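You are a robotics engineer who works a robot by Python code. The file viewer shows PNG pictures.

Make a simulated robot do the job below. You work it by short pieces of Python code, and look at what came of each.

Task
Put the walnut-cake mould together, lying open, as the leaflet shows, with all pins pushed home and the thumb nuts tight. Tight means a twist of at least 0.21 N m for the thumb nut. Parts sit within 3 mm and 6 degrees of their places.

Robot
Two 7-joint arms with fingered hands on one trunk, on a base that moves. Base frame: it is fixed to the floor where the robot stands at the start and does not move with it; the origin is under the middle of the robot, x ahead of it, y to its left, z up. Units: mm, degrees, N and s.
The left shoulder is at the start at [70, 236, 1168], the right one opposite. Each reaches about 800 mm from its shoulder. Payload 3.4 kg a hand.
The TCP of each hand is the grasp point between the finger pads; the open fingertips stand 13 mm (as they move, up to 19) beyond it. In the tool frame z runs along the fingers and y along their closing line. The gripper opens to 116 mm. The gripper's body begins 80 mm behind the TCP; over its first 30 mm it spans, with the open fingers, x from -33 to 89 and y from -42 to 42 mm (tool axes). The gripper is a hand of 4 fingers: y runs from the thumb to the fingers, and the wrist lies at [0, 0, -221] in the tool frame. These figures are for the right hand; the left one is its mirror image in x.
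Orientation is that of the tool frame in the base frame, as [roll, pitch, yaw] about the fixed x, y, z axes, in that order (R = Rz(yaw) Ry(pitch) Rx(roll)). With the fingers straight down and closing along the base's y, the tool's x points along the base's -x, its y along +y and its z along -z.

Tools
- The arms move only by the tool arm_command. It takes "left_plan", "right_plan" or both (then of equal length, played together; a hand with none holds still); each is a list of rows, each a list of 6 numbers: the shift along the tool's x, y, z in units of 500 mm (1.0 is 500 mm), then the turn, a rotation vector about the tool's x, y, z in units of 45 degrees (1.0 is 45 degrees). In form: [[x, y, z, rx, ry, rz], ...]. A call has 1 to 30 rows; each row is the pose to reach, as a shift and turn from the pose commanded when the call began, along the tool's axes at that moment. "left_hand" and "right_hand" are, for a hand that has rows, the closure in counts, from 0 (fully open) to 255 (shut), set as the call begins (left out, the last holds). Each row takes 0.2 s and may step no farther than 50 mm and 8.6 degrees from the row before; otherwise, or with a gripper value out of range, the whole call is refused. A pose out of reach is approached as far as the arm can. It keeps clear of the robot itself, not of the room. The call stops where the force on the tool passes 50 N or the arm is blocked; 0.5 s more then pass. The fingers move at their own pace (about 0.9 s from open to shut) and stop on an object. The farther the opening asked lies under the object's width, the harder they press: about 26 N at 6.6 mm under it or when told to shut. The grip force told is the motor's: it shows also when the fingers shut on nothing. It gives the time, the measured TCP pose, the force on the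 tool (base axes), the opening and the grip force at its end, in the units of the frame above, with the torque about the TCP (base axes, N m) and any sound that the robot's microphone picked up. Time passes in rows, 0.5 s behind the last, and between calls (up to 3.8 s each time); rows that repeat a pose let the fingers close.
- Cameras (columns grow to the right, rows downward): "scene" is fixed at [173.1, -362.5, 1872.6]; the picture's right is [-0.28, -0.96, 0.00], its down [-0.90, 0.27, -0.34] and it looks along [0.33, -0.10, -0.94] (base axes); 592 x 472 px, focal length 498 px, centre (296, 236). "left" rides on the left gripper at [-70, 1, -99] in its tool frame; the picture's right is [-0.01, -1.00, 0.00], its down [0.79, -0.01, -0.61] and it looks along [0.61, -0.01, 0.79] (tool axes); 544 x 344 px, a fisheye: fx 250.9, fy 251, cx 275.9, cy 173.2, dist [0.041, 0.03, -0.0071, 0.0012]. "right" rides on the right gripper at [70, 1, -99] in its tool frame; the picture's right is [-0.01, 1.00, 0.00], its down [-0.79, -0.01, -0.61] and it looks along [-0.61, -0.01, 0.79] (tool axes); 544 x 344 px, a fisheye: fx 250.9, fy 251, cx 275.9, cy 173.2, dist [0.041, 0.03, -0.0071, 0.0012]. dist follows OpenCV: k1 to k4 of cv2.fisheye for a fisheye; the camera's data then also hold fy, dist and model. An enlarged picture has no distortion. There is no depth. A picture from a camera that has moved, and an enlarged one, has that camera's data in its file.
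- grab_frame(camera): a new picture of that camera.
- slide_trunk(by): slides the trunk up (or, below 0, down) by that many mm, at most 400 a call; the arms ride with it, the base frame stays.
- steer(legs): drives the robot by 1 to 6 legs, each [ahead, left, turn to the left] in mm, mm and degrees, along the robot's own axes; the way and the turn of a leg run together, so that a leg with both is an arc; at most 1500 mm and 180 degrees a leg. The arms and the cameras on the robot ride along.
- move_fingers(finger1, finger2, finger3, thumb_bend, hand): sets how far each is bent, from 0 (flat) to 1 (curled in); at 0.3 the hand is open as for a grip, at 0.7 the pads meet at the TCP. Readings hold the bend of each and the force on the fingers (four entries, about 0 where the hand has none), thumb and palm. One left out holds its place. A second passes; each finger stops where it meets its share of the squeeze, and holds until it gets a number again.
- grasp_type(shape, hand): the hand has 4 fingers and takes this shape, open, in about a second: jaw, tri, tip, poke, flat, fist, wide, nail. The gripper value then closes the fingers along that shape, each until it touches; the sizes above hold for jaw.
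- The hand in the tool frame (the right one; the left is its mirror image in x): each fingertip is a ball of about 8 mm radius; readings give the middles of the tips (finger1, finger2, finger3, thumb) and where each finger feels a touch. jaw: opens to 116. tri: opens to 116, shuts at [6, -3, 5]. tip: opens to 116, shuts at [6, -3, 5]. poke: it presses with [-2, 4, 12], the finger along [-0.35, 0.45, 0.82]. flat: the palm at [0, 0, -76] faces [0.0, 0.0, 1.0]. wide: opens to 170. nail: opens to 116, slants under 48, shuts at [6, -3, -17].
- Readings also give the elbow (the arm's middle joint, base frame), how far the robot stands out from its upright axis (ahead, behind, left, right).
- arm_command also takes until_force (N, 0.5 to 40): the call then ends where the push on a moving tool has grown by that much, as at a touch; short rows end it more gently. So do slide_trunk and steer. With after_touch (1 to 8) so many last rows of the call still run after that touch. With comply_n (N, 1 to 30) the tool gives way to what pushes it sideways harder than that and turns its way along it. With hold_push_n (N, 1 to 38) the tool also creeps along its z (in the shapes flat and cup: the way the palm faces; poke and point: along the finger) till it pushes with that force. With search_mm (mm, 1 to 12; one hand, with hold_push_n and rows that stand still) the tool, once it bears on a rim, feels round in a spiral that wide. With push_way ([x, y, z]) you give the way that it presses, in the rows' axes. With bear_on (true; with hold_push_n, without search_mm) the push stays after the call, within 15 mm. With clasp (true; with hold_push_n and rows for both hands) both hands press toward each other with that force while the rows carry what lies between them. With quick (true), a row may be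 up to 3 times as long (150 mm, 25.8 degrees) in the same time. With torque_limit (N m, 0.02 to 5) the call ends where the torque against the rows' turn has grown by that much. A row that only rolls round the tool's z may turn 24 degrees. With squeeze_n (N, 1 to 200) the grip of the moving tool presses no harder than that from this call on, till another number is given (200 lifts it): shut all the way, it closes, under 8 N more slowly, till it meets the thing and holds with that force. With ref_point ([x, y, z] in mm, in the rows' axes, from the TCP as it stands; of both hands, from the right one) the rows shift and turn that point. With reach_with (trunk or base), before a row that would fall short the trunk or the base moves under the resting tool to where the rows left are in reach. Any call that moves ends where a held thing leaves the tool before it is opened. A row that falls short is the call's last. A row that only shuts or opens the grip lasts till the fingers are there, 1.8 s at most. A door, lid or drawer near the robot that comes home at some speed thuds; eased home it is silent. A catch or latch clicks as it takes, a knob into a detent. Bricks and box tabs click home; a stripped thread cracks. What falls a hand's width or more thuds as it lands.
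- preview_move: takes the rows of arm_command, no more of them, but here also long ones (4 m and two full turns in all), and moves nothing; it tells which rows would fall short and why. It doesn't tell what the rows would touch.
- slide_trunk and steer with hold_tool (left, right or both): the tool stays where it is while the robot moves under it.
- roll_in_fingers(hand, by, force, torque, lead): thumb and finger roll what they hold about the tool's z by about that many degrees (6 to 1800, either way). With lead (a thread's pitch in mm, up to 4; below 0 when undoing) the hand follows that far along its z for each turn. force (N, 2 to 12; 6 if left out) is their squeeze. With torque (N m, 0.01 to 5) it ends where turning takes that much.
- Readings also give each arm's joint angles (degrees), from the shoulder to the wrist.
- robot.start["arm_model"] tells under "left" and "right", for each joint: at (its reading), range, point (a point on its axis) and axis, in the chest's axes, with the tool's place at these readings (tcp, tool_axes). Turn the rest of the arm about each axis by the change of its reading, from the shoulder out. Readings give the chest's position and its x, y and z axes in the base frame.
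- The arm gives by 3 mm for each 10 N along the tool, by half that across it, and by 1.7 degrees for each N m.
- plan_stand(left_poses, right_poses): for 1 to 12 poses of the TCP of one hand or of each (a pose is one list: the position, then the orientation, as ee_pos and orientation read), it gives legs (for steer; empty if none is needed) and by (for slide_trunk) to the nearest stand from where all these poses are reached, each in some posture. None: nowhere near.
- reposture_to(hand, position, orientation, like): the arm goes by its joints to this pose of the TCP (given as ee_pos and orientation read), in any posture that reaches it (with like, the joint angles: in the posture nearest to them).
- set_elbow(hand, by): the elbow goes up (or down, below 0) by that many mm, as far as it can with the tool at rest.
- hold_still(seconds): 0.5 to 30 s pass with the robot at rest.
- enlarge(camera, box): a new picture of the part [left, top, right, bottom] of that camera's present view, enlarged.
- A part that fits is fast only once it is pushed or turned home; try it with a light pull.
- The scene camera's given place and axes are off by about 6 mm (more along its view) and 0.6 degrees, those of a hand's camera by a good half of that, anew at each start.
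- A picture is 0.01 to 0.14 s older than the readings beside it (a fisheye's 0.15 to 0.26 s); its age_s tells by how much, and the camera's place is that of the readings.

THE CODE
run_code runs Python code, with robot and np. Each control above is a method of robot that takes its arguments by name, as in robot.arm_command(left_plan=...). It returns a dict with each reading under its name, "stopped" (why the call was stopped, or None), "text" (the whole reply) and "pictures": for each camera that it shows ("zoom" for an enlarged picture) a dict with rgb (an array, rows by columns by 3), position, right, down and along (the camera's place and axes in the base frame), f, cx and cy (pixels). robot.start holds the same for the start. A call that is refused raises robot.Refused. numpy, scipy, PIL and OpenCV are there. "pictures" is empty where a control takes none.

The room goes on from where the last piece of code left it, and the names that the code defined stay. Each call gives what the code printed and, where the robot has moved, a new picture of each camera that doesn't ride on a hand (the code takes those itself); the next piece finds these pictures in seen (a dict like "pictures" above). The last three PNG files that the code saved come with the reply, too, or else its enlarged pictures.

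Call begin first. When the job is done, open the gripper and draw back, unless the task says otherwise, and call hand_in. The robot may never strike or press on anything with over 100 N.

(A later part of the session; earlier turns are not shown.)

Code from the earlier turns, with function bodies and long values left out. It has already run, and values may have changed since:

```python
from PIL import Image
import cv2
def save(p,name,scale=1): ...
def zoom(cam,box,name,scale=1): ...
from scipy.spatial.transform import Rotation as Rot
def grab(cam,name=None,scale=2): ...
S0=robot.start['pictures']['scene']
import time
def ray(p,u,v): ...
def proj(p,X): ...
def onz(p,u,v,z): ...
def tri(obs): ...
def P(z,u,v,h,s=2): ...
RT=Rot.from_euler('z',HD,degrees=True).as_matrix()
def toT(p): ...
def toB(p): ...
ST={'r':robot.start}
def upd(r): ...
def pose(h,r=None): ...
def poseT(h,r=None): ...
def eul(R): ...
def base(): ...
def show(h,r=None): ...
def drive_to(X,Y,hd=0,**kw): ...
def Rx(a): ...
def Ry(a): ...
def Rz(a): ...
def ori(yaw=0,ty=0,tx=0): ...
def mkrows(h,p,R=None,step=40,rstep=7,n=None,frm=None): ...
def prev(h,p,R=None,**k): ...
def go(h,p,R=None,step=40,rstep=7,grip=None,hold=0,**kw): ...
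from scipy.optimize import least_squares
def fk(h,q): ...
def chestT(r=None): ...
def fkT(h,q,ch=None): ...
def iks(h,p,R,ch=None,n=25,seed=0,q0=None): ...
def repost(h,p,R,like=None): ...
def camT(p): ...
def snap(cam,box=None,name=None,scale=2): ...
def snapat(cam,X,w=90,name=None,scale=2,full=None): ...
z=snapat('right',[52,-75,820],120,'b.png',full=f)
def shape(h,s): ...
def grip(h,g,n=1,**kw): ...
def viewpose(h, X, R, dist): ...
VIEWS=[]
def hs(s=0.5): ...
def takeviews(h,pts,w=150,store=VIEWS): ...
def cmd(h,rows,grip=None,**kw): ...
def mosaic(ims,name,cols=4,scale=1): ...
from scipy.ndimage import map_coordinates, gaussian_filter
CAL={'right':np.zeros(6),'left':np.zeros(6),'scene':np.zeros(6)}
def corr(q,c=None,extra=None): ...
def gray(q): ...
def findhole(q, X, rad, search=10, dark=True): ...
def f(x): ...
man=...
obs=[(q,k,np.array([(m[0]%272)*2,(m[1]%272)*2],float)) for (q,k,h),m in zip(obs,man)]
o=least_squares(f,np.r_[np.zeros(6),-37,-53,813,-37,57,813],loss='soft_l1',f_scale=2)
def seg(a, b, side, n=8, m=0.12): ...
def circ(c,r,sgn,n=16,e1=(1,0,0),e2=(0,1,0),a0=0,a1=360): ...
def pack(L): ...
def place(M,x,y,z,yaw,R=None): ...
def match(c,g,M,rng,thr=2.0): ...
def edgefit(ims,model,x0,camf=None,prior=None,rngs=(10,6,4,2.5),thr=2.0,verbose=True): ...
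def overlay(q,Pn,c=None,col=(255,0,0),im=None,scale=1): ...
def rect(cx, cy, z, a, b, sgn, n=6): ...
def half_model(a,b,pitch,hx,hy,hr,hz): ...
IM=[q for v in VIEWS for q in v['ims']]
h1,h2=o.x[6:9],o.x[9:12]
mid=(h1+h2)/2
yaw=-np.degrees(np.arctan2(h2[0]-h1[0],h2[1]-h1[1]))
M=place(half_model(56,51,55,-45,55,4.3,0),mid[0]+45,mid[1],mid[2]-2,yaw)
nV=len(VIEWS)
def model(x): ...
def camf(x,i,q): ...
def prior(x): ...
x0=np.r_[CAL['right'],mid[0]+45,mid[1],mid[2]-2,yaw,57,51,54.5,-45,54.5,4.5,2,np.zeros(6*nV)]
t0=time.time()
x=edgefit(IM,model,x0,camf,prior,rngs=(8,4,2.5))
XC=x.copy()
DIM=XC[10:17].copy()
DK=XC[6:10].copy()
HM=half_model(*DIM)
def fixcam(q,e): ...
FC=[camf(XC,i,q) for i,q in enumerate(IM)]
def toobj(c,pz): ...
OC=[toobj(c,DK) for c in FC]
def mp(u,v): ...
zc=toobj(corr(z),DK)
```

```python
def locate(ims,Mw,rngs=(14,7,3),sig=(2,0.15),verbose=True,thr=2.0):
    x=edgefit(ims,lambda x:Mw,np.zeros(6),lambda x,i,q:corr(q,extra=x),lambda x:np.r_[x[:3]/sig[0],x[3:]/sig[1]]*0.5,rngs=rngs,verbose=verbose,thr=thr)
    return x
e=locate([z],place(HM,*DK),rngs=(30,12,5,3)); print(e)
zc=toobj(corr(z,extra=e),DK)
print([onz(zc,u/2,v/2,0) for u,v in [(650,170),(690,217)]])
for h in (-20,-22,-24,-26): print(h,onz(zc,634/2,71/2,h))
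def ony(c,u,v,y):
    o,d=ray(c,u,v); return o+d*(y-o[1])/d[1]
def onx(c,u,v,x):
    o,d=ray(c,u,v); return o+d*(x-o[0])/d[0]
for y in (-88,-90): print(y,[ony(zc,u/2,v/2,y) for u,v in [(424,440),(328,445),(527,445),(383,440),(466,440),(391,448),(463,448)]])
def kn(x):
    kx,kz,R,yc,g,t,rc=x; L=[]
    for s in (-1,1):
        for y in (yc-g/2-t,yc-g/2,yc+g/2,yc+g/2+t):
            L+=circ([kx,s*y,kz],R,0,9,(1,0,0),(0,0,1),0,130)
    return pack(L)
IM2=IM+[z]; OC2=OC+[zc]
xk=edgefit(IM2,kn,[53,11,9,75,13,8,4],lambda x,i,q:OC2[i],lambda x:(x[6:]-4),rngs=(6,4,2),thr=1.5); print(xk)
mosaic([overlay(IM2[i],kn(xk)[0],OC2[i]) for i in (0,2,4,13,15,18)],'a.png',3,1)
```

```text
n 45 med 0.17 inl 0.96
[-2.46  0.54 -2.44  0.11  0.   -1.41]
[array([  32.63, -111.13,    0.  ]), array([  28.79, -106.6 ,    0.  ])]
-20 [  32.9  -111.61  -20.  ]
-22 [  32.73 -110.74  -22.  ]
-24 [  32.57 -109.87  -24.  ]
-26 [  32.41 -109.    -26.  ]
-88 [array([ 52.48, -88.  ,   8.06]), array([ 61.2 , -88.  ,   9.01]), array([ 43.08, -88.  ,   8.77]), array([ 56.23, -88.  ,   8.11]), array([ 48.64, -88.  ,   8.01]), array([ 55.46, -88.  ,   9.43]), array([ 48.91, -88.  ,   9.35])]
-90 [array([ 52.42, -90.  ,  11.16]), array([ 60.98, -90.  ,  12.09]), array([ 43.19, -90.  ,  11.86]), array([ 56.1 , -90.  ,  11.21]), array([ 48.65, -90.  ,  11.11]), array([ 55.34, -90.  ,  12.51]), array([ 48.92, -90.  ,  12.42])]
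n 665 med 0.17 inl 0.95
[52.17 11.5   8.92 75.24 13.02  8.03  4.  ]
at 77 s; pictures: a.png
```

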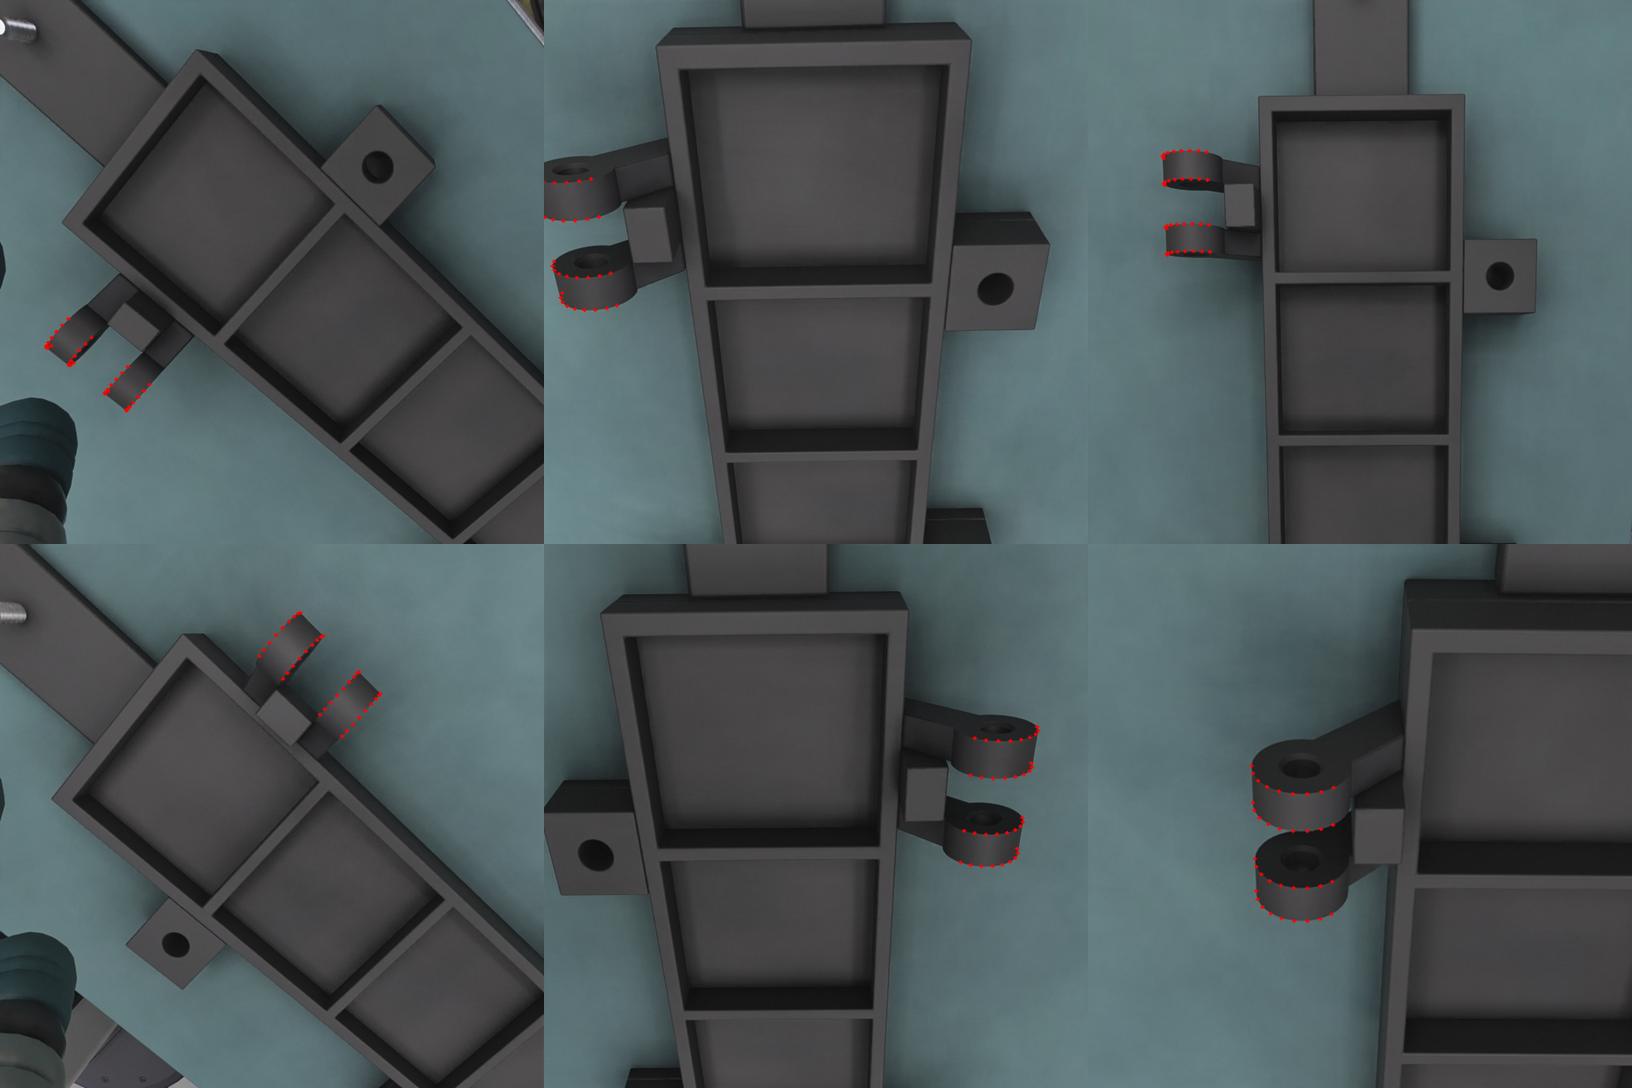

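```python
KX,KZ,KY=52.17,11.5,75.24
go('right',[0,0,980],ori(180,0))
r=drive_to(-305,122)
show('left');show('right')
LV=[]
for yaw,ty,d in [(180,0,260),(135,0,240),(90,0,230)]:
    R=ori(yaw,ty); p=viewpose('right',[245,-14,823],R,d)
    if yaw==180: continue
    print(p,prev('right',p,R).split('\n')[0])
    r=go('right',p,R)
    ims=takeviews('right',[[243,-69,823],[247,41,823]],170,LV)
    print(r['right_joint angles'])
mosaic([i['rgb'] for v in LV for i in v['ims']],'a.png',2,1)
```

```text
base (array([-304.83,  130.35]), -0.20000000000000284) None
left T [  47.92  492.4  1081.4 ] eul [180.    0.  179.9] F [-0.32  0.    0.4 ] M [ 0.02 -0.02 -0.02] gap 115.9 gf 0.0 stop None
right T [100.5   7.4 979.2] eul [-179.8   -0.1    0.2] F [-0.57  0.13 -0.5 ] M [0.   0.02 0.  ] gap 114.7 gf 0.0 stop None
[298.03 -69.01 913.6 ] every row is in reach
[97.2, 22.7, -111.8, 55.6, -73.5, 78.1, -15.4]
[243.7 -84.3 905.7] every row is in reach
[104.1, 34.6, -118.8, 79.3, -74.1, 72.2, 39.1]
at 88 s; pictures: scene, a.png
```

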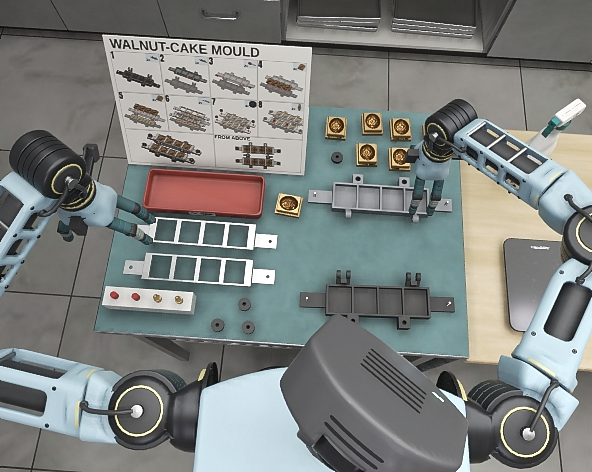

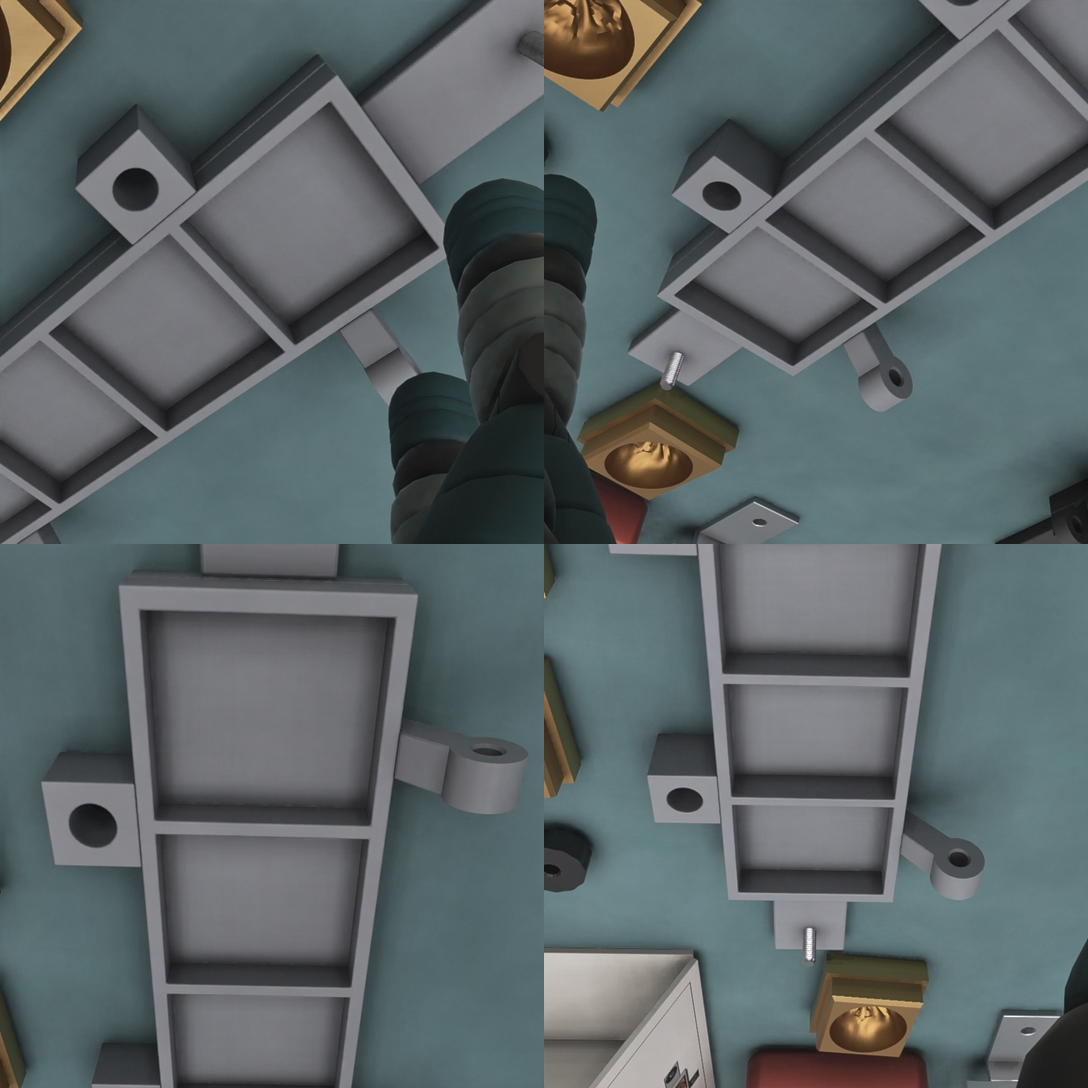

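```python
PK=pack([l for k in (-1.5,-.5,.5,1.5) for l in rect(0,k*DIM[2],0,DIM[0],DIM[1],1,8)])
LI=[q for v in LV for q in v['ims']]
def fitobj(ims,M,x0,rngs=(16,8,4,2.5),zsig=0.3,thr=2.0,verbose=True):
    x0=np.array(x0,float)
    return edgefit(ims,lambda x:place(M,*x),x0,None,lambda x:np.r_[(x[2]-x0[2])/zsig],rngs=rngs,thr=thr,verbose=verbose)
c=corr(LI[2]); a=onz(c,93,825-544,823); c=corr(LI[3]); b=onz(c,685-544,800-544,823); print(a,b)
yaw=-np.degrees(np.arctan2(b[0]-a[0],b[1]-a[1])); m=(a+b)/2-Rz(yaw)@[45.1,0,0]
LT=fitobj(LI,PK,[m[0],m[1],823.1,yaw],rngs=(8,4,2.5)); print(LT)
LC=[]
for v in LV:
    e=locate(v['ims'],place(PK,*LT),rngs=(6,3)); print(e)
    LC+=[toobj(corr(q,extra=e),LT) for q in v['ims']]
def kn2(x):
    kx,kz,R,yc,t=x; L=[]
    for s in (-1,1):
        for y in (yc-t/2,yc+t/2): L+=circ([-kx,s*y,kz],R,0,12,(-1,0,0),(0,0,1),0,130)
    return pack(L)
xk2=edgefit(LI,kn2,[52.2,11.5,9,75.2,12],lambda x,i,q:LC[i],None,rngs=(5,3,2),thr=1.5); print(xk2)
mosaic([overlay(LI[i],np.r_[kn2(xk2)[0],PK[0]],LC[i]) for i in range(4)],'a.png',2,1)
```

```text
[284.94 -69.9  823.  ] [288.6   39.04 823.  ]
n 349 med 0.33 inl 0.79
[241.59 -13.05 823.78  -2.01]
n 198 med 0.11 inl 1.0
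[ 0.03 -0.6   0.44 -0.13 -0.06 -0.08]
n 177 med 0.11 inl 1.0
[-1.37  0.15 -0.78 -0.    0.11  0.08]
n 79 med 0.09 inl 0.9
[52.14 11.5   8.98 75.25 12.09]
at 88 s; pictures: a.png
```

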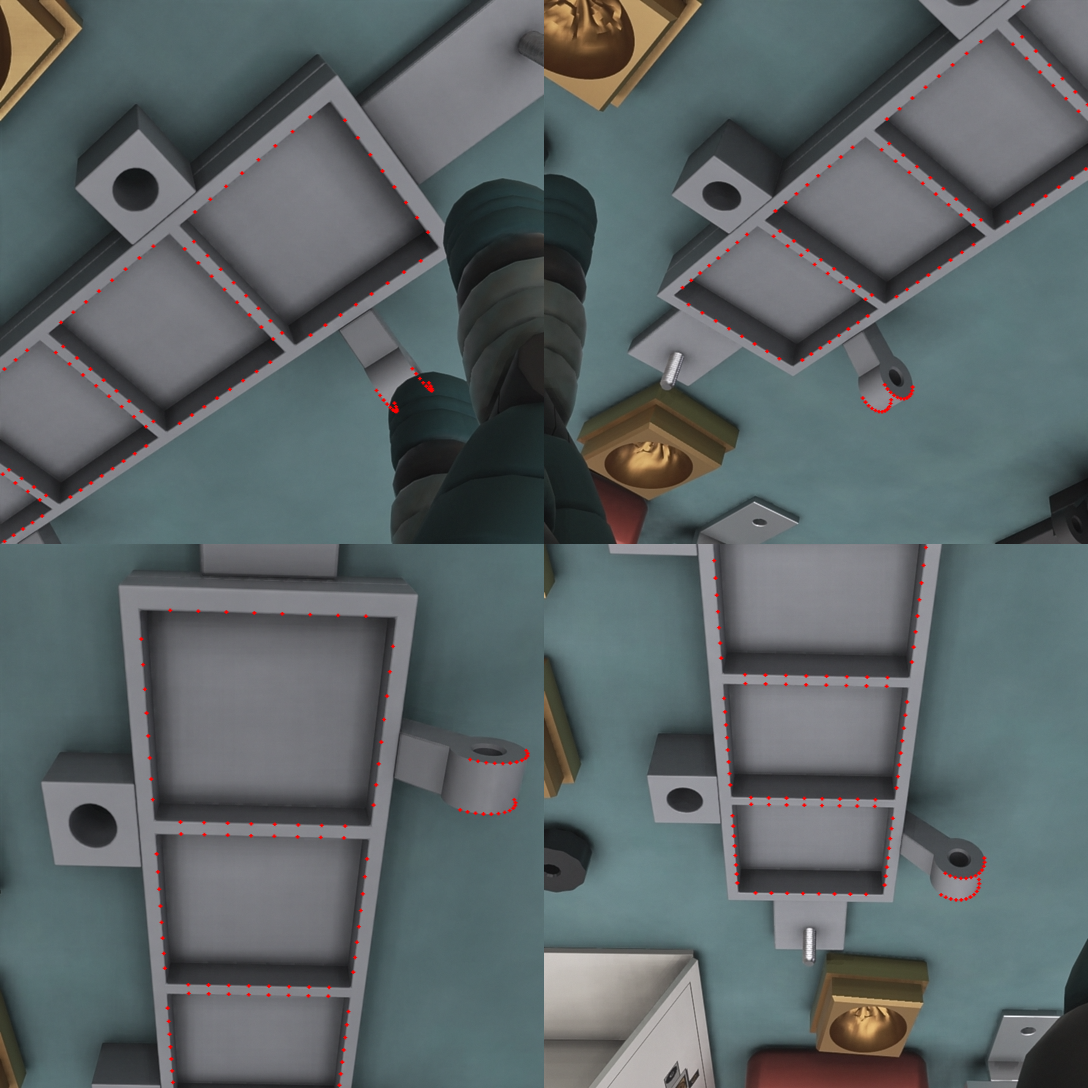

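```python
def G(gap): return int(np.clip(round(255*(1-gap/116.)),0,255))
def rel(h,d,rv=(0,0,0),n=None,step=20,rstep=5,grip=None,hold=0,about=None,**kw):
    # shift d and turn rv (deg) given in table axes, from the commanded pose
    p,R=poseT(h); d=np.asarray(d,float); dR=Rot.from_rotvec(np.asarray(rv,float),degrees=True)
    if n is None: n=int(max(1,np.ceil(np.linalg.norm(d)/step),np.ceil(np.linalg.norm(rv)/rstep)))
    rows=[]
    for i in range(1,n+1):
        s=i/n; dd=d*s
        if about is not None:
            a=p-np.asarray(about); dd=dd+Rot.from_rotvec(np.asarray(rv,float)*s,degrees=True).apply(a)-a
        rows.append([float(x) for x in list(R.T@dd/500)+list(R.T@np.asarray(rv,float)*s/45)])
    return cmd(h,rows+[rows[-1]]*hold,grip,**kw)
R=ori(90+LT[3]); 
go('right',[LT[0],LT[1]-3,870],R,grip=G(84)); hs(); show('right')
go('right',[LT[0],LT[1]-3,835],R); hs(); show('right')
f=snap('right',None,'a.png')
r=rel('right',[0,0,-26],n=13,until_force=3); show('right'); print(r['right_fingertips'],r['right_finger forces'])
hs(); show('right')
```

```text
right T [240.1  -16.87 868.2 ] eul [-180.    -0.2  -92. ] F [0.35 0.22 0.5 ] M [ 0.   -0.01 -0.01] gap 83.0 gf 0.0 stop None
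right T [242.47 -14.82 835.5 ] eul [-180.    -0.2  -92. ] F [-0.06 -0.44  0.6 ] M [-0.01  0.02  0.  ] gap 83.4 gf 0.0 stop None
STOPPED: stopped in row 13 (right hand): the force on the tool changed by as much as was asked; the commanded pose now lies on the row's line, as far along as the tool got
TXT: stopped in row 13 (right hand): the force on the tool changed by as much as was asked; the commanded pose now lies on the row's line, as far along as the tool got
right T [242.85 -15.33 812.8 ] eul [-180.    -0.2  -92. ] F [ 0.28 -0.54  1.4 ] M [ 0.   -0.01 -0.05] gap 83.5 gf 0.0 stop stopped in row 13 (right hand): the force on the tool changed by as much as was asked; the commanded pose now lies on the row's line, as far along as the tool got
[[19.3, 50.1, 5.0], [-19.1, 49.4, 3.8], [-18.7, -50.5, 4.8], [18.7, -49.9, 5.0]] [0.9, 0.1, 0.7, 0.0, 0.0, 0.1]
right T [242.73 -15.26 812.8 ] eul [-180.    -0.2  -92. ] F [-0.47  0.16  1.4 ] M [-0.   -0.02 -0.03] gap 83.4 gf 0.0 stop None
at 95 s; pictures: scene, a.png
```

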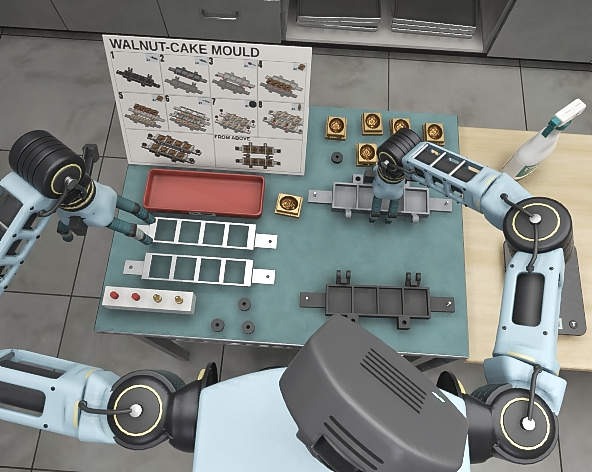

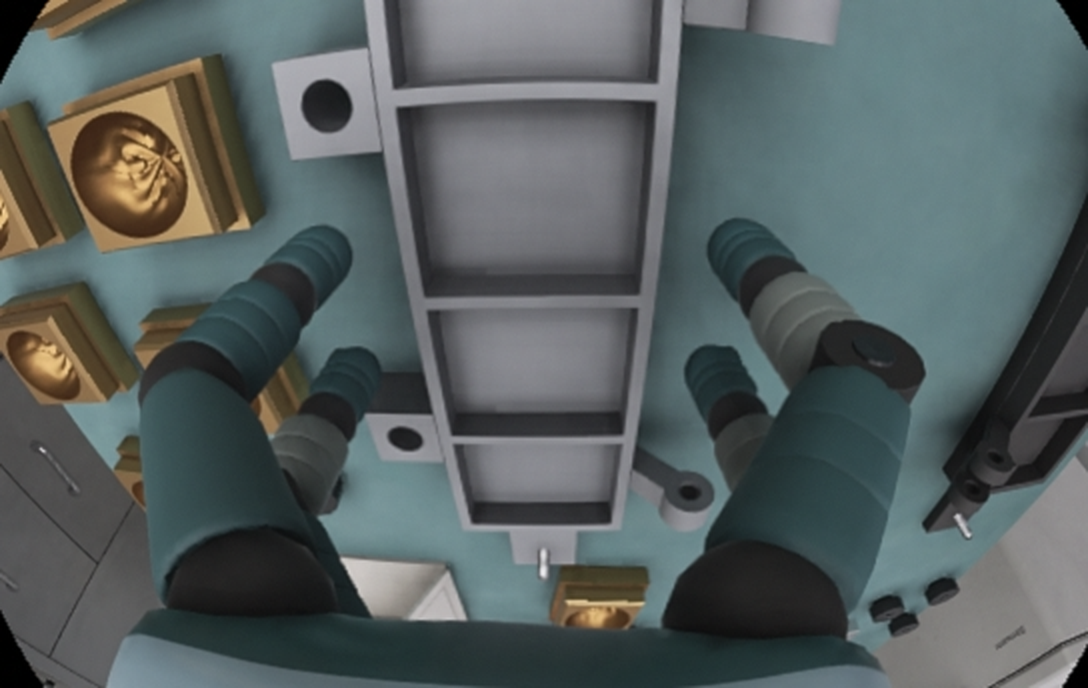

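```python
ZT=800.5
def cmd(h,rows,grip=None,**kw):
    a={h+'_plan':rows}
    if grip is not None: a[h+'_hand']=int(grip)
    r=upd(robot.arm_command(**a,**kw))
    extra=[l for l in r['text'].split('\n') if not any(l.startswith(k) for k in ('t:','left_','right_','trunk travel','robot x','stands out','chest ','left joints allow','right joints allow'))]
    if extra: print('TXT:',' | '.join(extra))
    return r
def show(h,r=None):
    r=r or ST['r']; p,R=poseT(h,r)
    print(h,'T',p.round(1),'eul',eul(R).round(1),'F',(np.array(r[h+'_wrist_force'])@RT).round(1),'M',(np.array(r[h+'_moment'])@RT).round(2),'gap',r[h+'_finger_gap'],'ff',r[h+'_finger forces'][:4])
rel('right',[-0.7,0,4])
r=grip('right',G(50),n=3,squeeze_n=20); hs(); show('right'); print(r['right_fingertips'])
rel('right',[0,0,12],n=3); hs(1); show('right')
rel('right',[0,0,28],n=3); hs(1); show('right')
f=snap('right',None,'a.png')
```

```text
right T [241.5 -14.8 815.8] eul [-180.    -0.1  -91.9] F [ 2.2  0.5 -1. ] M [ 0.02 -0.    0.07] gap 59.4 ff [16.4, 17.3, 16.7, 0.1]
[[19.2, 38.1, 5.2], [-18.8, 38.0, 5.1], [-18.5, -38.1, 4.7], [18.4, -37.3, 3.9]]
right T [242.3 -15.  828.2] eul [179.9  -0.2 -92.1] F [ 0.4  0.7 -5.9] M [-0.01  0.05  0.02] gap 59.3 ff [17.2, 17.7, 16.2, 0.0]
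right T [241.2 -16.5 857.1] eul [179.9  -0.2 -92.1] F [ 0.3  1.  -6.8] M [ 0.01  0.03 -0.04] gap 59.3 ff [17.3, 17.6, 16.1, 0.0]
at 102 s; pictures: scene, a.png
```

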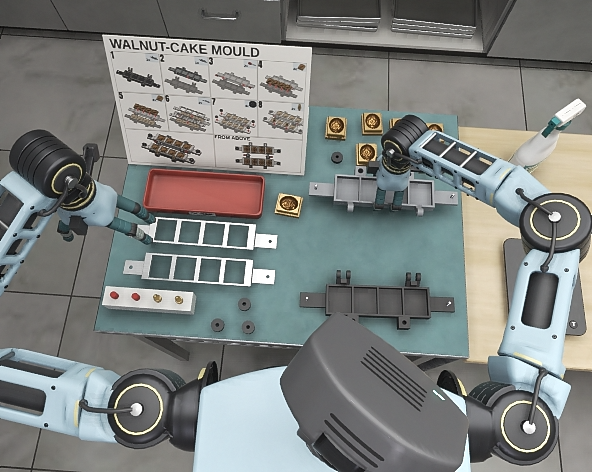

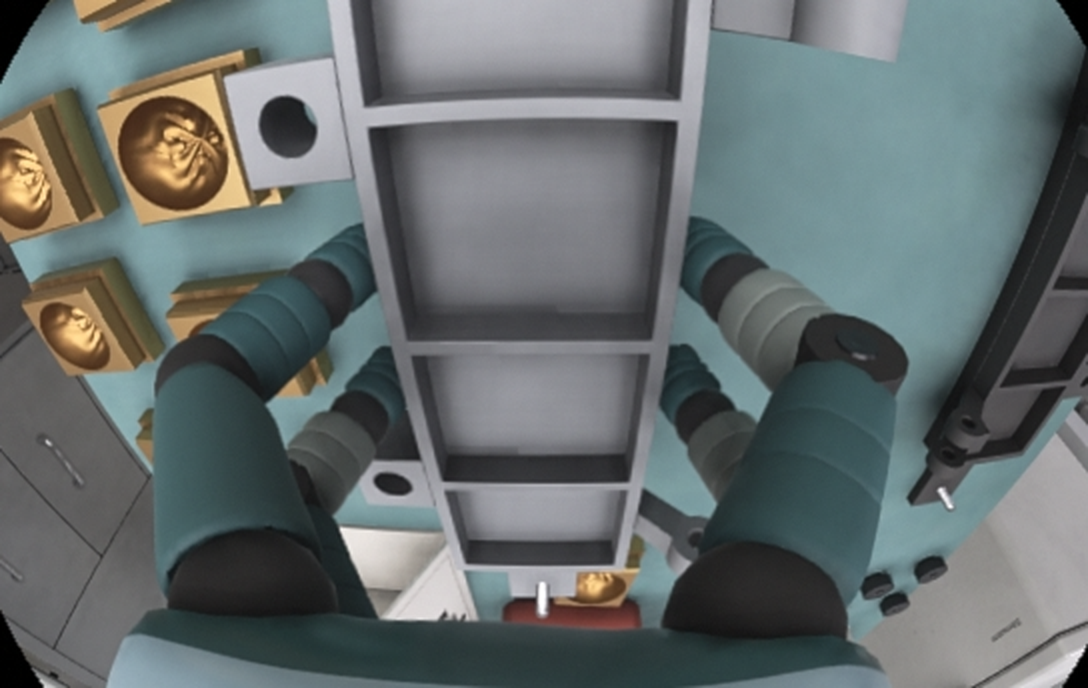

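```python
def place6(M,x): return place(M,x[0],x[1],x[2],0,Rot.from_rotvec(x[3:6],degrees=True).as_matrix())
def fit6(ims,M,x0,rngs=(16,8,4,2.5),sig=None,thr=2.0,verbose=True):
    x0=np.array(x0,float); sig=np.array(sig if sig is not None else [10,10,10,5,5,5.])
    return edgefit(ims,lambda x:place6(M,x),x0,None,lambda x:(x-x0)/sig,rngs=rngs,thr=thr,verbose=verbose)
def inhand(h,x6):
    p,R=poseT(h); return R.T@(x6[:3]-p),R.T@Rot.from_rotvec(x6[3:6],degrees=True).as_matrix()
def fromhand(h,ih,pr=None):
    p,R=pr or poseT(h); return np.r_[p+R@ih[0],Rot.from_matrix(R@ih[1]).as_rotvec(degrees=True)]
def tcpfor(ih,x6):
    R=Rot.from_rotvec(x6[3:6],degrees=True).as_matrix()@ih[1].T; return np.asarray(x6[:3])-R@ih[0],R
ims=[snap('right',[160,0,380,170]),snap('right',[180,130,360,300])]
p,R=poseT('right')
xl=fit6(ims,PK,[p[0],p[1]+2,p[2]+7,0,0,-2],rngs=(24,10,4,2.5)); print(xl)
IH=inhand('right',xl); print(IH)
mosaic([overlay(q,place6(PK,xl)[0]) for q in ims],'a.png',2,1)
tgt=np.r_[DK[:3]+Rz(DK[3])@[2*KX+2,0,30],0,0,DK[3]]
p,R=tcpfor(IH,tgt); print(p,eul(R))
go('right',p+[0,0,12],R,step=20); go('right',p,R,step=10); hs(1); show('right')
f=snap('right',None,'b.png')
```

```text
n 144 med 0.15 inl 0.91
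[241.8  -14.69 864.32  -0.32  -0.01  -2.2 ]
(array([-1.8 , -0.48, -7.23]), array([[ 0., -1., -0.],
       [-1., -0.,  0.],
       [-0.,  0., -1.]]))
[107.59  -3.41 845.89] [179.88   0.12 -89.87]
right T [107.6  -4.4 846. ] eul [-179.9    0.3  -89.8] F [ 0.6 -0.4 -7.4] M [-0.02  0.    0.01] gap 59.3 ff [17.5, 17.4, 16.1, 0.0]
at 106 s; pictures: scene, a.png, b.png
```

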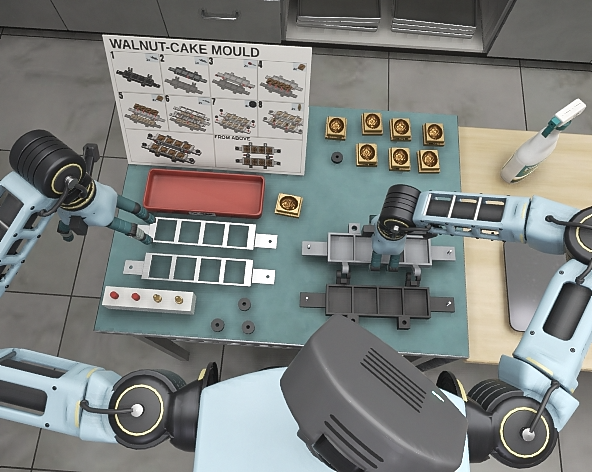

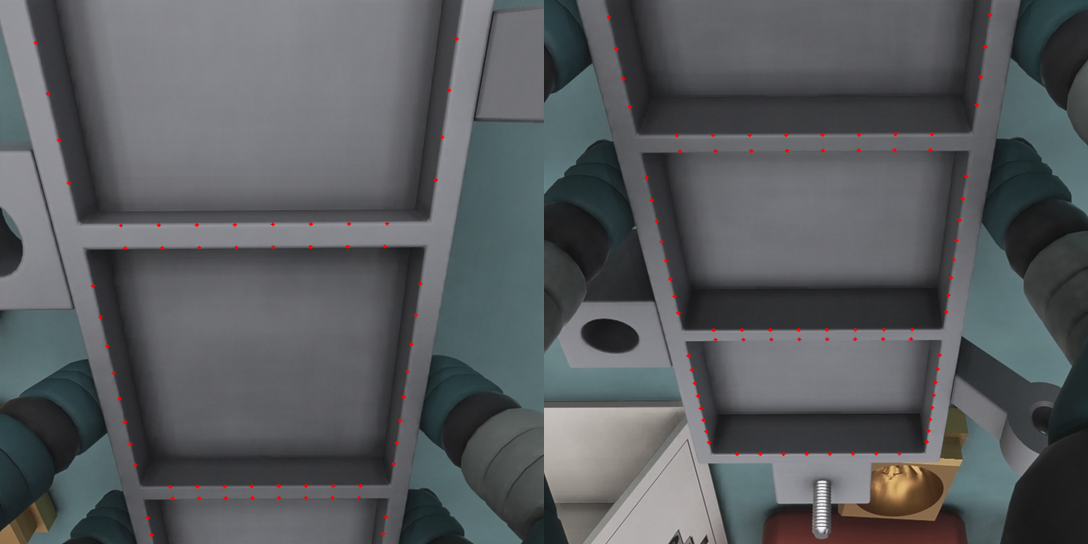

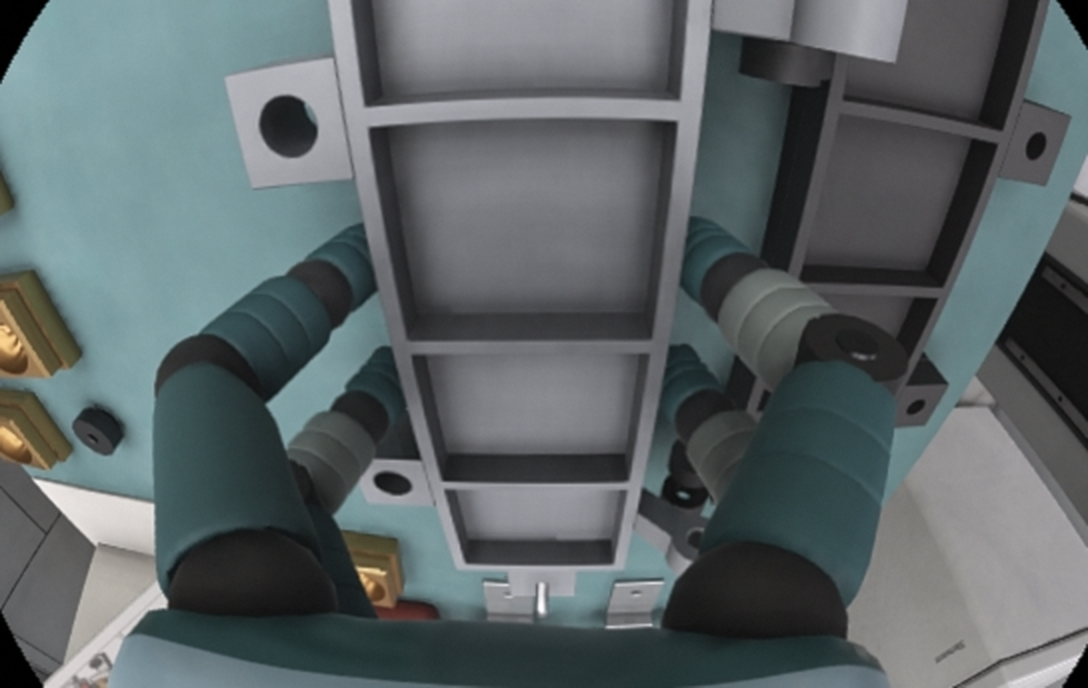

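```python
KN=kn(xk)
DM=tuple(np.r_[a,b] for a,b in zip(PK,pack(circ([DIM[3],-DIM[4],DIM[6]],DIM[5],1)+circ([DIM[3],DIM[4],DIM[6]],DIM[5],1))))
def relpose(xa,xb):
    Ra=Rot.from_rotvec(xa[3:],degrees=True).as_matrix(); Rb=Rot.from_rotvec(xb[3:],degrees=True).as_matrix()
    return np.r_[Ra.T@(xb[:3]-xa[:3]),Rot.from_matrix(Ra.T@Rb).as_rotvec(degrees=True)]
def meas_halves(save_=True):
    global IH
    ims=[snap('right',[160,0,380,170]),snap('right',[180,130,360,300])]
    xl=fit6(ims,PK,fromhand('right',IH),rngs=(8,4,2.5)); IH=inhand('right',xl)
    imd=[snap('right',[385,5,544,150]),snap('right',[400,110,520,230])]
    xd=fit6(imd,DM,[DK[0],DK[1],DK[2],0,0,DK[3]],rngs=(14,6,3),sig=[3,3,1.5,.15,.15,.5])
    if save_: mosaic([overlay(q,place6(PK,xl)[0]) for q in ims]+[overlay(q,np.r_[place6(DM,xd)[0],place6(KN,xd)[0]]) for q in imd],'a.png',2,1)
    rp=relpose(xd,xl); print('light',xl,'dark',xd,'\nrel',rp); return rp,xl,xd
rp,xl,xd=meas_halves()
```

```text
n 141 med 0.16 inl 0.92
n 142 med 0.11 inl 0.97
light [109.31  -3.41 851.93   0.1   -0.22  -0.23] dark [  1.88  -2.68 822.65  -0.02  -0.    -0.03] 
rel [107.43  -0.68  29.27   0.12  -0.21  -0.2 ]
at 106 s; pictures: a.png
```

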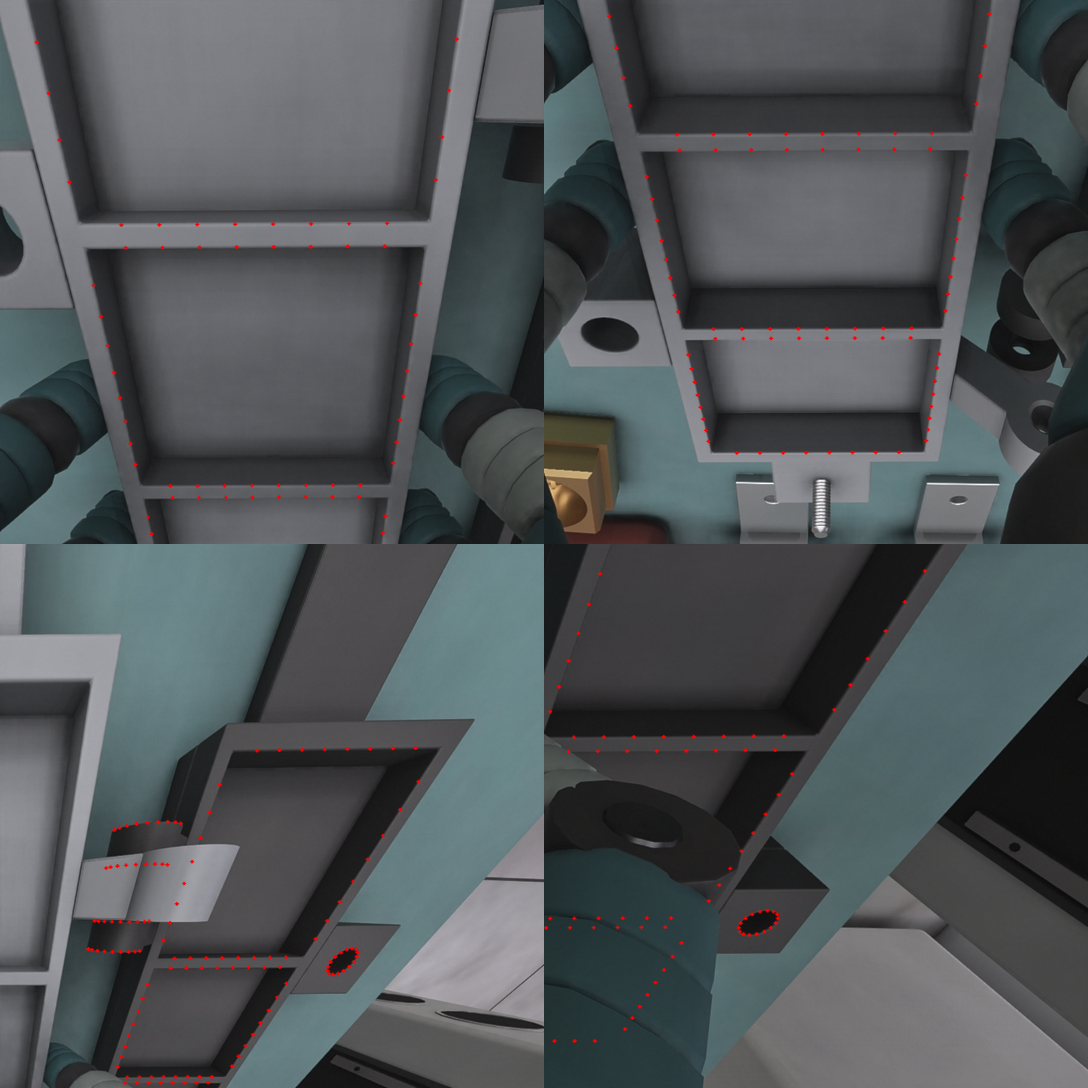

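```python
rel('right',[-1.5,0.68,-10],[-0.1,0.2,0.2],n=3); hs(1); show('right')
rp,xl,xd=meas_halves(False)
q=snap('right',[370,0,450,50],'a.png',1.5)
```

```text
right T [108.   -4.3 834.8] eul [179.9   0.1 -89.4] F [ 0.7  0.7 -7.1] M [-0.02 -0.02  0.02] gap 59.3 ff [17.3, 17.4, 16.2, 0.1]
n 127 med 0.33 inl 0.68
n 129 med 0.1 inl 0.97
light [108.9   -0.55 839.4    0.89   0.02   0.64] dark [  1.79  -2.59 823.01   0.06  -0.07   0.06] 
rel [107.13   1.94  16.26   0.83   0.09   0.58]
at 108 s; pictures: scene, a.png
```

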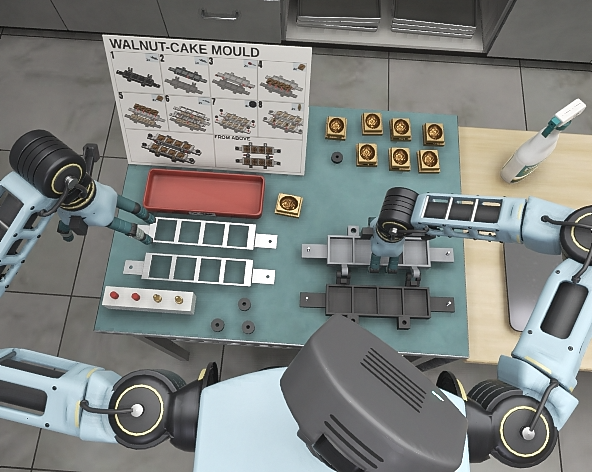

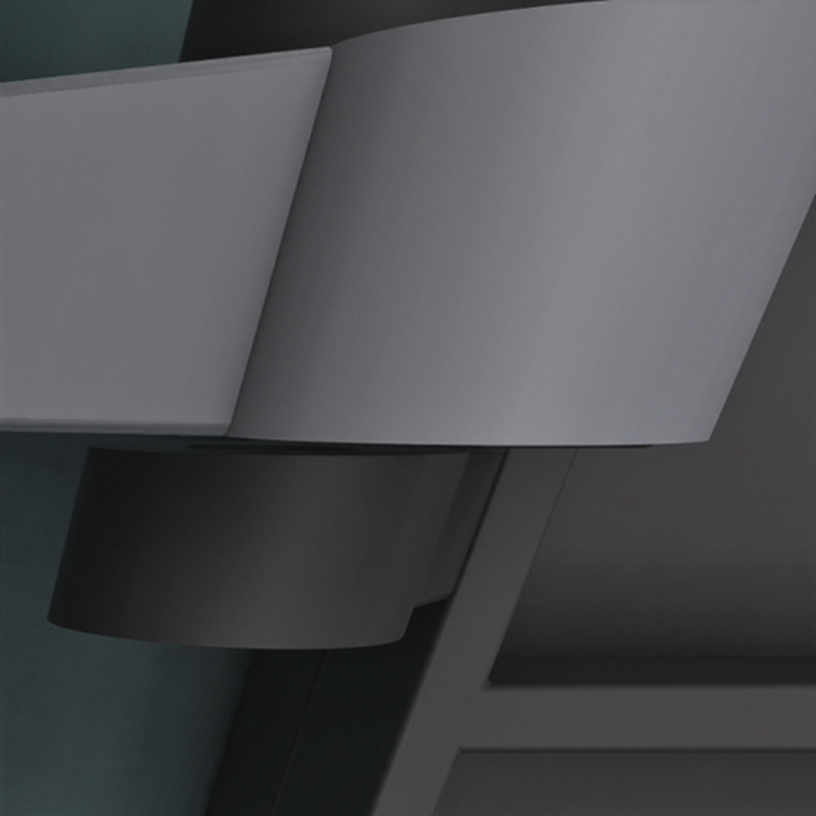

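```python
r=robot.enlarge(camera='right',box=[160,0,380,170]); print(r.keys()); print(r['text'])
p,R=poseT('right')
for b in ([160,0,380,170],[180,130,360,300]):
    q=snap('right',b); print(R.T@(q['position']-p))
q=snap('right'); print(R.T@(q['position']-p)); np.set_printoptions(precision=4); print(R.T@q['along'],R.T@q['right'],R.T@q['down'])
for vv in VIEWS+LV:
    q=vv['full']; p,R=q['tcp']; print(R.T@(q['position']-p),R.T@q['along'],R.T@q['right'])
np.set_printoptions(precision=2)
```

```text
dict_keys(['stopped', 'text', '2.00 times; it has an f, cx and cy of its own', 'pictures'])
2.00 times; it has an f, cx and cy of its own
[ 69.59   0.57 -99.32]
[ 69.59   0.57 -99.32]
[ 69.59   0.57 -99.32]
[-0.6087 -0.0064  0.7934] [-0.0095  1.      0.0008] [-0.7934 -0.0071 -0.6086]
[  69.9162    0.5473 -100.6684] [-0.6072 -0.0063  0.7945] [-0.01    0.9999  0.0003]
[ 71.56    -0.5082 -97.801 ] [-0.6072 -0.0058  0.7945] [-0.0097  0.9999 -0.0003]
[ 70.1211   0.328  -99.0041] [-0.6079 -0.0063  0.794 ] [-0.0111  0.9999 -0.0007]
[ 69.8693   0.4892 -98.6032] [-0.6057 -0.0051  0.7958] [-0.0074  1.      0.0008]
[ 71.0721  -1.8371 -98.9731] [-0.6085 -0.0037  0.7934] [-0.0067  0.9999 -0.0006]
[ 70.3285  -0.1071 -99.3003] [-0.6078 -0.0047  0.794 ] [-0.0063  0.9999  0.001 ]
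[ 70.9087   1.4268 -98.4783] [-0.6054 -0.0043  0.796 ] [-0.0078  1.     -0.0006]
[ 69.8383   1.2758 -99.6783] [-0.6046 -0.0072  0.7965] [-0.0104  0.9999  0.0011]
[ 69.4203   2.2462 -98.3872] [-0.606  -0.0056  0.7954] [-0.0076  1.      0.0012]
[ 69.4402  -0.1827 -98.9582] [-0.6076 -0.005   0.7943] [-0.0091  1.     -0.0007]
[ 70.1895  -0.0882 -98.3236] [-0.6065 -0.0019  0.7951] [-0.0047  1.     -0.001 ]
at 108 s; pictures: 164_zoom.png, 165_zoom.png, 166_zoom.png
```

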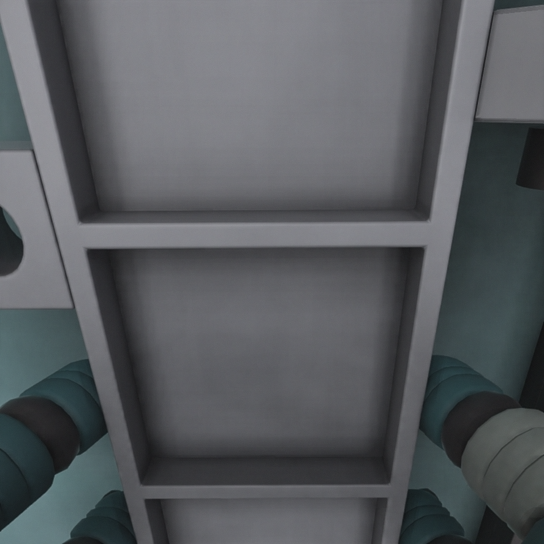

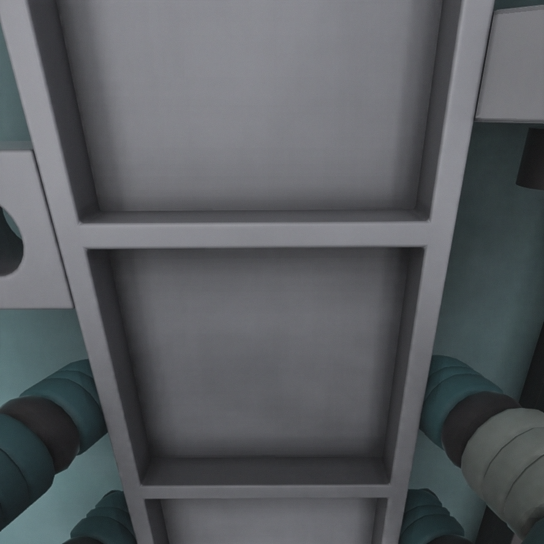

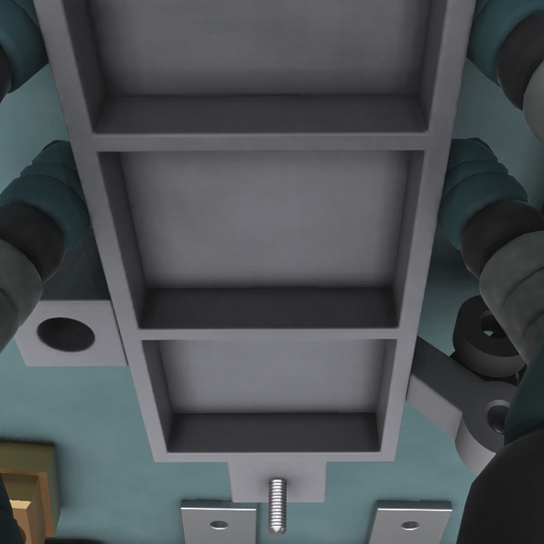

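```python
def orth(M):
    U,_,Vt=np.linalg.svd(M); return U@Vt
MOUNT={'right':(np.array([70.2,0.55,-98.9]),orth(np.array([[-0.0085,1,0.0002],[-0.7948,-0.0066,-0.6068],[-0.6068,-0.0052,0.7948]]).T)),
       'left':(np.array([-70.2,0.55,-98.9]),orth(np.array([[-0.0085,-1,-0.0002],[0.7948,-0.0066,-0.6068],[0.6068,-0.0052,0.7948]]).T))}
FUSE={}
def rawposeT(h,r=None):
    p,R=pose(h,r); return toT(p),RT.T@R
def poseT(h,r=None):
    r=r or ST['r']
    if h in FUSE and FUSE[h]['r'] is r: return FUSE[h]['tcp']
    return rawposeT(h,r)
def fuse(h):
    if h in FUSE and FUSE[h]['r'] is ST['r']: return FUSE[h]
    q=camT(robot.grab_frame(camera=h)['pictures'][h]); mp_,mR=MOUNT[h]
    Rc=orth(np.array([q['right'],q['down'],q['along']]).T)@mR.T; pc=q['position']-Rc@mp_
    p,R=rawposeT(h); Rf=orth(R+Rc); pf=(p+pc)/2
    FUSE[h]={'r':ST['r'],'tcp':(pf,Rf),'dR':Rf@Rc.T,'pos':pf+Rf@mp_,'full':q,'diff':pc-p}
    return FUSE[h]
def snap(cam,box=None,name=None,scale=2):
    F=fuse(cam) if cam!='scene' else None
    if box is None: q=dict(F['full']) if F else camT(robot.grab_frame(camera=cam)['pictures'][cam])
    else: q=camT(robot.enlarge(camera=cam,box=[int(round(b)) for b in box])['pictures']['zoom'])
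    q['cam']=cam
    if F:
        q['position']=F['pos']; q['tcp']=F['tcp']
        for k in ('right','down','along'): q[k]=F['dR']@q[k]
    if name: save(q,name,scale)
    return q
def snapat(cam,X,w=90,name=None,scale=2,full=None):
    if cam=='scene': f=camT(S0); f['cam']='scene'
    else: f=snap(cam)
    u,v=proj(corr(f),X)[0]; H,W=f['rgb'].shape[:2]; hh=w*H/W
    u=np.clip(u,w/2,W-w/2); v=np.clip(v,hh/2,H-hh/2)
    return snap(cam,[u-w/2,v-hh/2,u+w/2,v+hh/2],name,scale)
ims=[snap('right',[160,0,380,170]),snap('right',[180,130,360,300])]
xl=fit6(ims,PK,np.r_[poseT('right')[0]+[0.5,1.8,7.2],0,0,0.2],rngs=(24,10,4,2.5)); IH=inhand('right',xl); print(IH)
rp,xl,xd=meas_halves(False)
print(rp[1]-52.2*np.radians(rp[5]))
```

```text
n 142 med 0.16 inl 0.91
(array([-0.73,  0.22, -6.74]), array([[ 0., -1., -0.],
       [-1., -0.,  0.],
       [-0.,  0., -1.]]))
n 142 med 0.16 inl 0.92
n 129 med 0.11 inl 0.97
light [107.83  -3.2  841.83  -0.04  -0.01   0.34] dark [  1.74  -3.08 822.76   0.01  -0.06   0.08] 
rel [106.11  -0.27  18.96  -0.05   0.05   0.26]
-0.5057529021051328
at 108 s; pictures: 172_zoom.png, 173_zoom.png, 174_zoom.png
```

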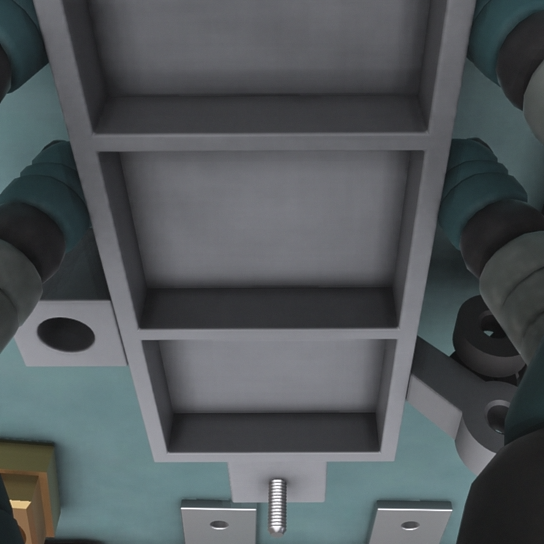

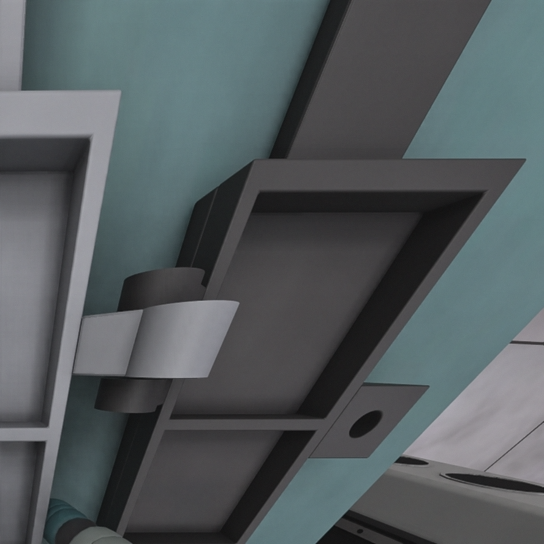

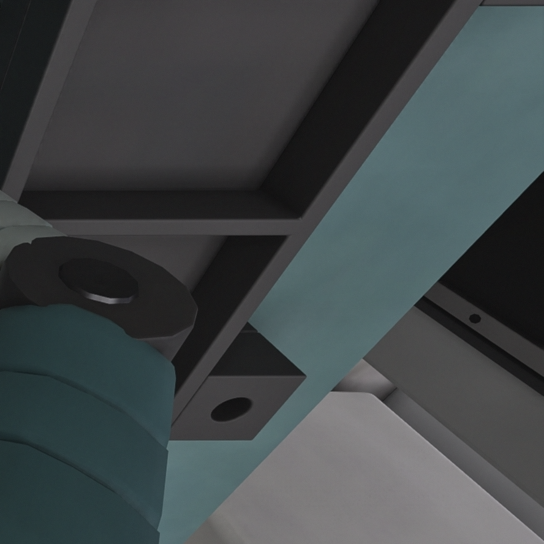

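```python
def nopic(): Image.new('RGB',(8,8)).save('n.png')
rel('right',[0,0.3,0],[0,0,-0.22],n=1); hs(0.7)
rp,xl,xd=meas_halves(False); print(rp[1]-52.2*np.radians(rp[5]))
r=rel('right',[0,0,-9],n=9,until_force=3); hs(0.7); show('right')
rp,xl,xd=meas_halves(False); print(rp[1]-52.2*np.radians(rp[5]))
q=snap('right',[350,0,450,40],'a.png',1)
```

```text
n 142 med 0.16 inl 0.92
n 129 med 0.11 inl 0.97
light [107.85  -3.26 841.83  -0.04  -0.02   0.34] dark [  1.77  -3.11 822.78   0.    -0.05   0.09] 
rel [106.09  -0.3   18.97  -0.04   0.02   0.25]
-0.5322950421852604
right T [106.4  -3.9 826.4] eul [179.9   0.  -89.9] F [-0.3  0.2 -6.6] M [-0.03 -0.01  0.01] gap 59.3 ff [17.4, 17.3, 16.2, 0.0]
n 141 med 0.15 inl 0.91
n 127 med 0.11 inl 0.96
light [105.81  -2.58 834.13  -0.18   0.16  -0.2 ] dark [  0.28  -2.6  823.82  -0.05  -0.02   0.01] 
rel [105.54  -0.01  10.27  -0.13   0.18  -0.22]
0.18660811959205814
at 112 s; pictures: scene, a.png
```

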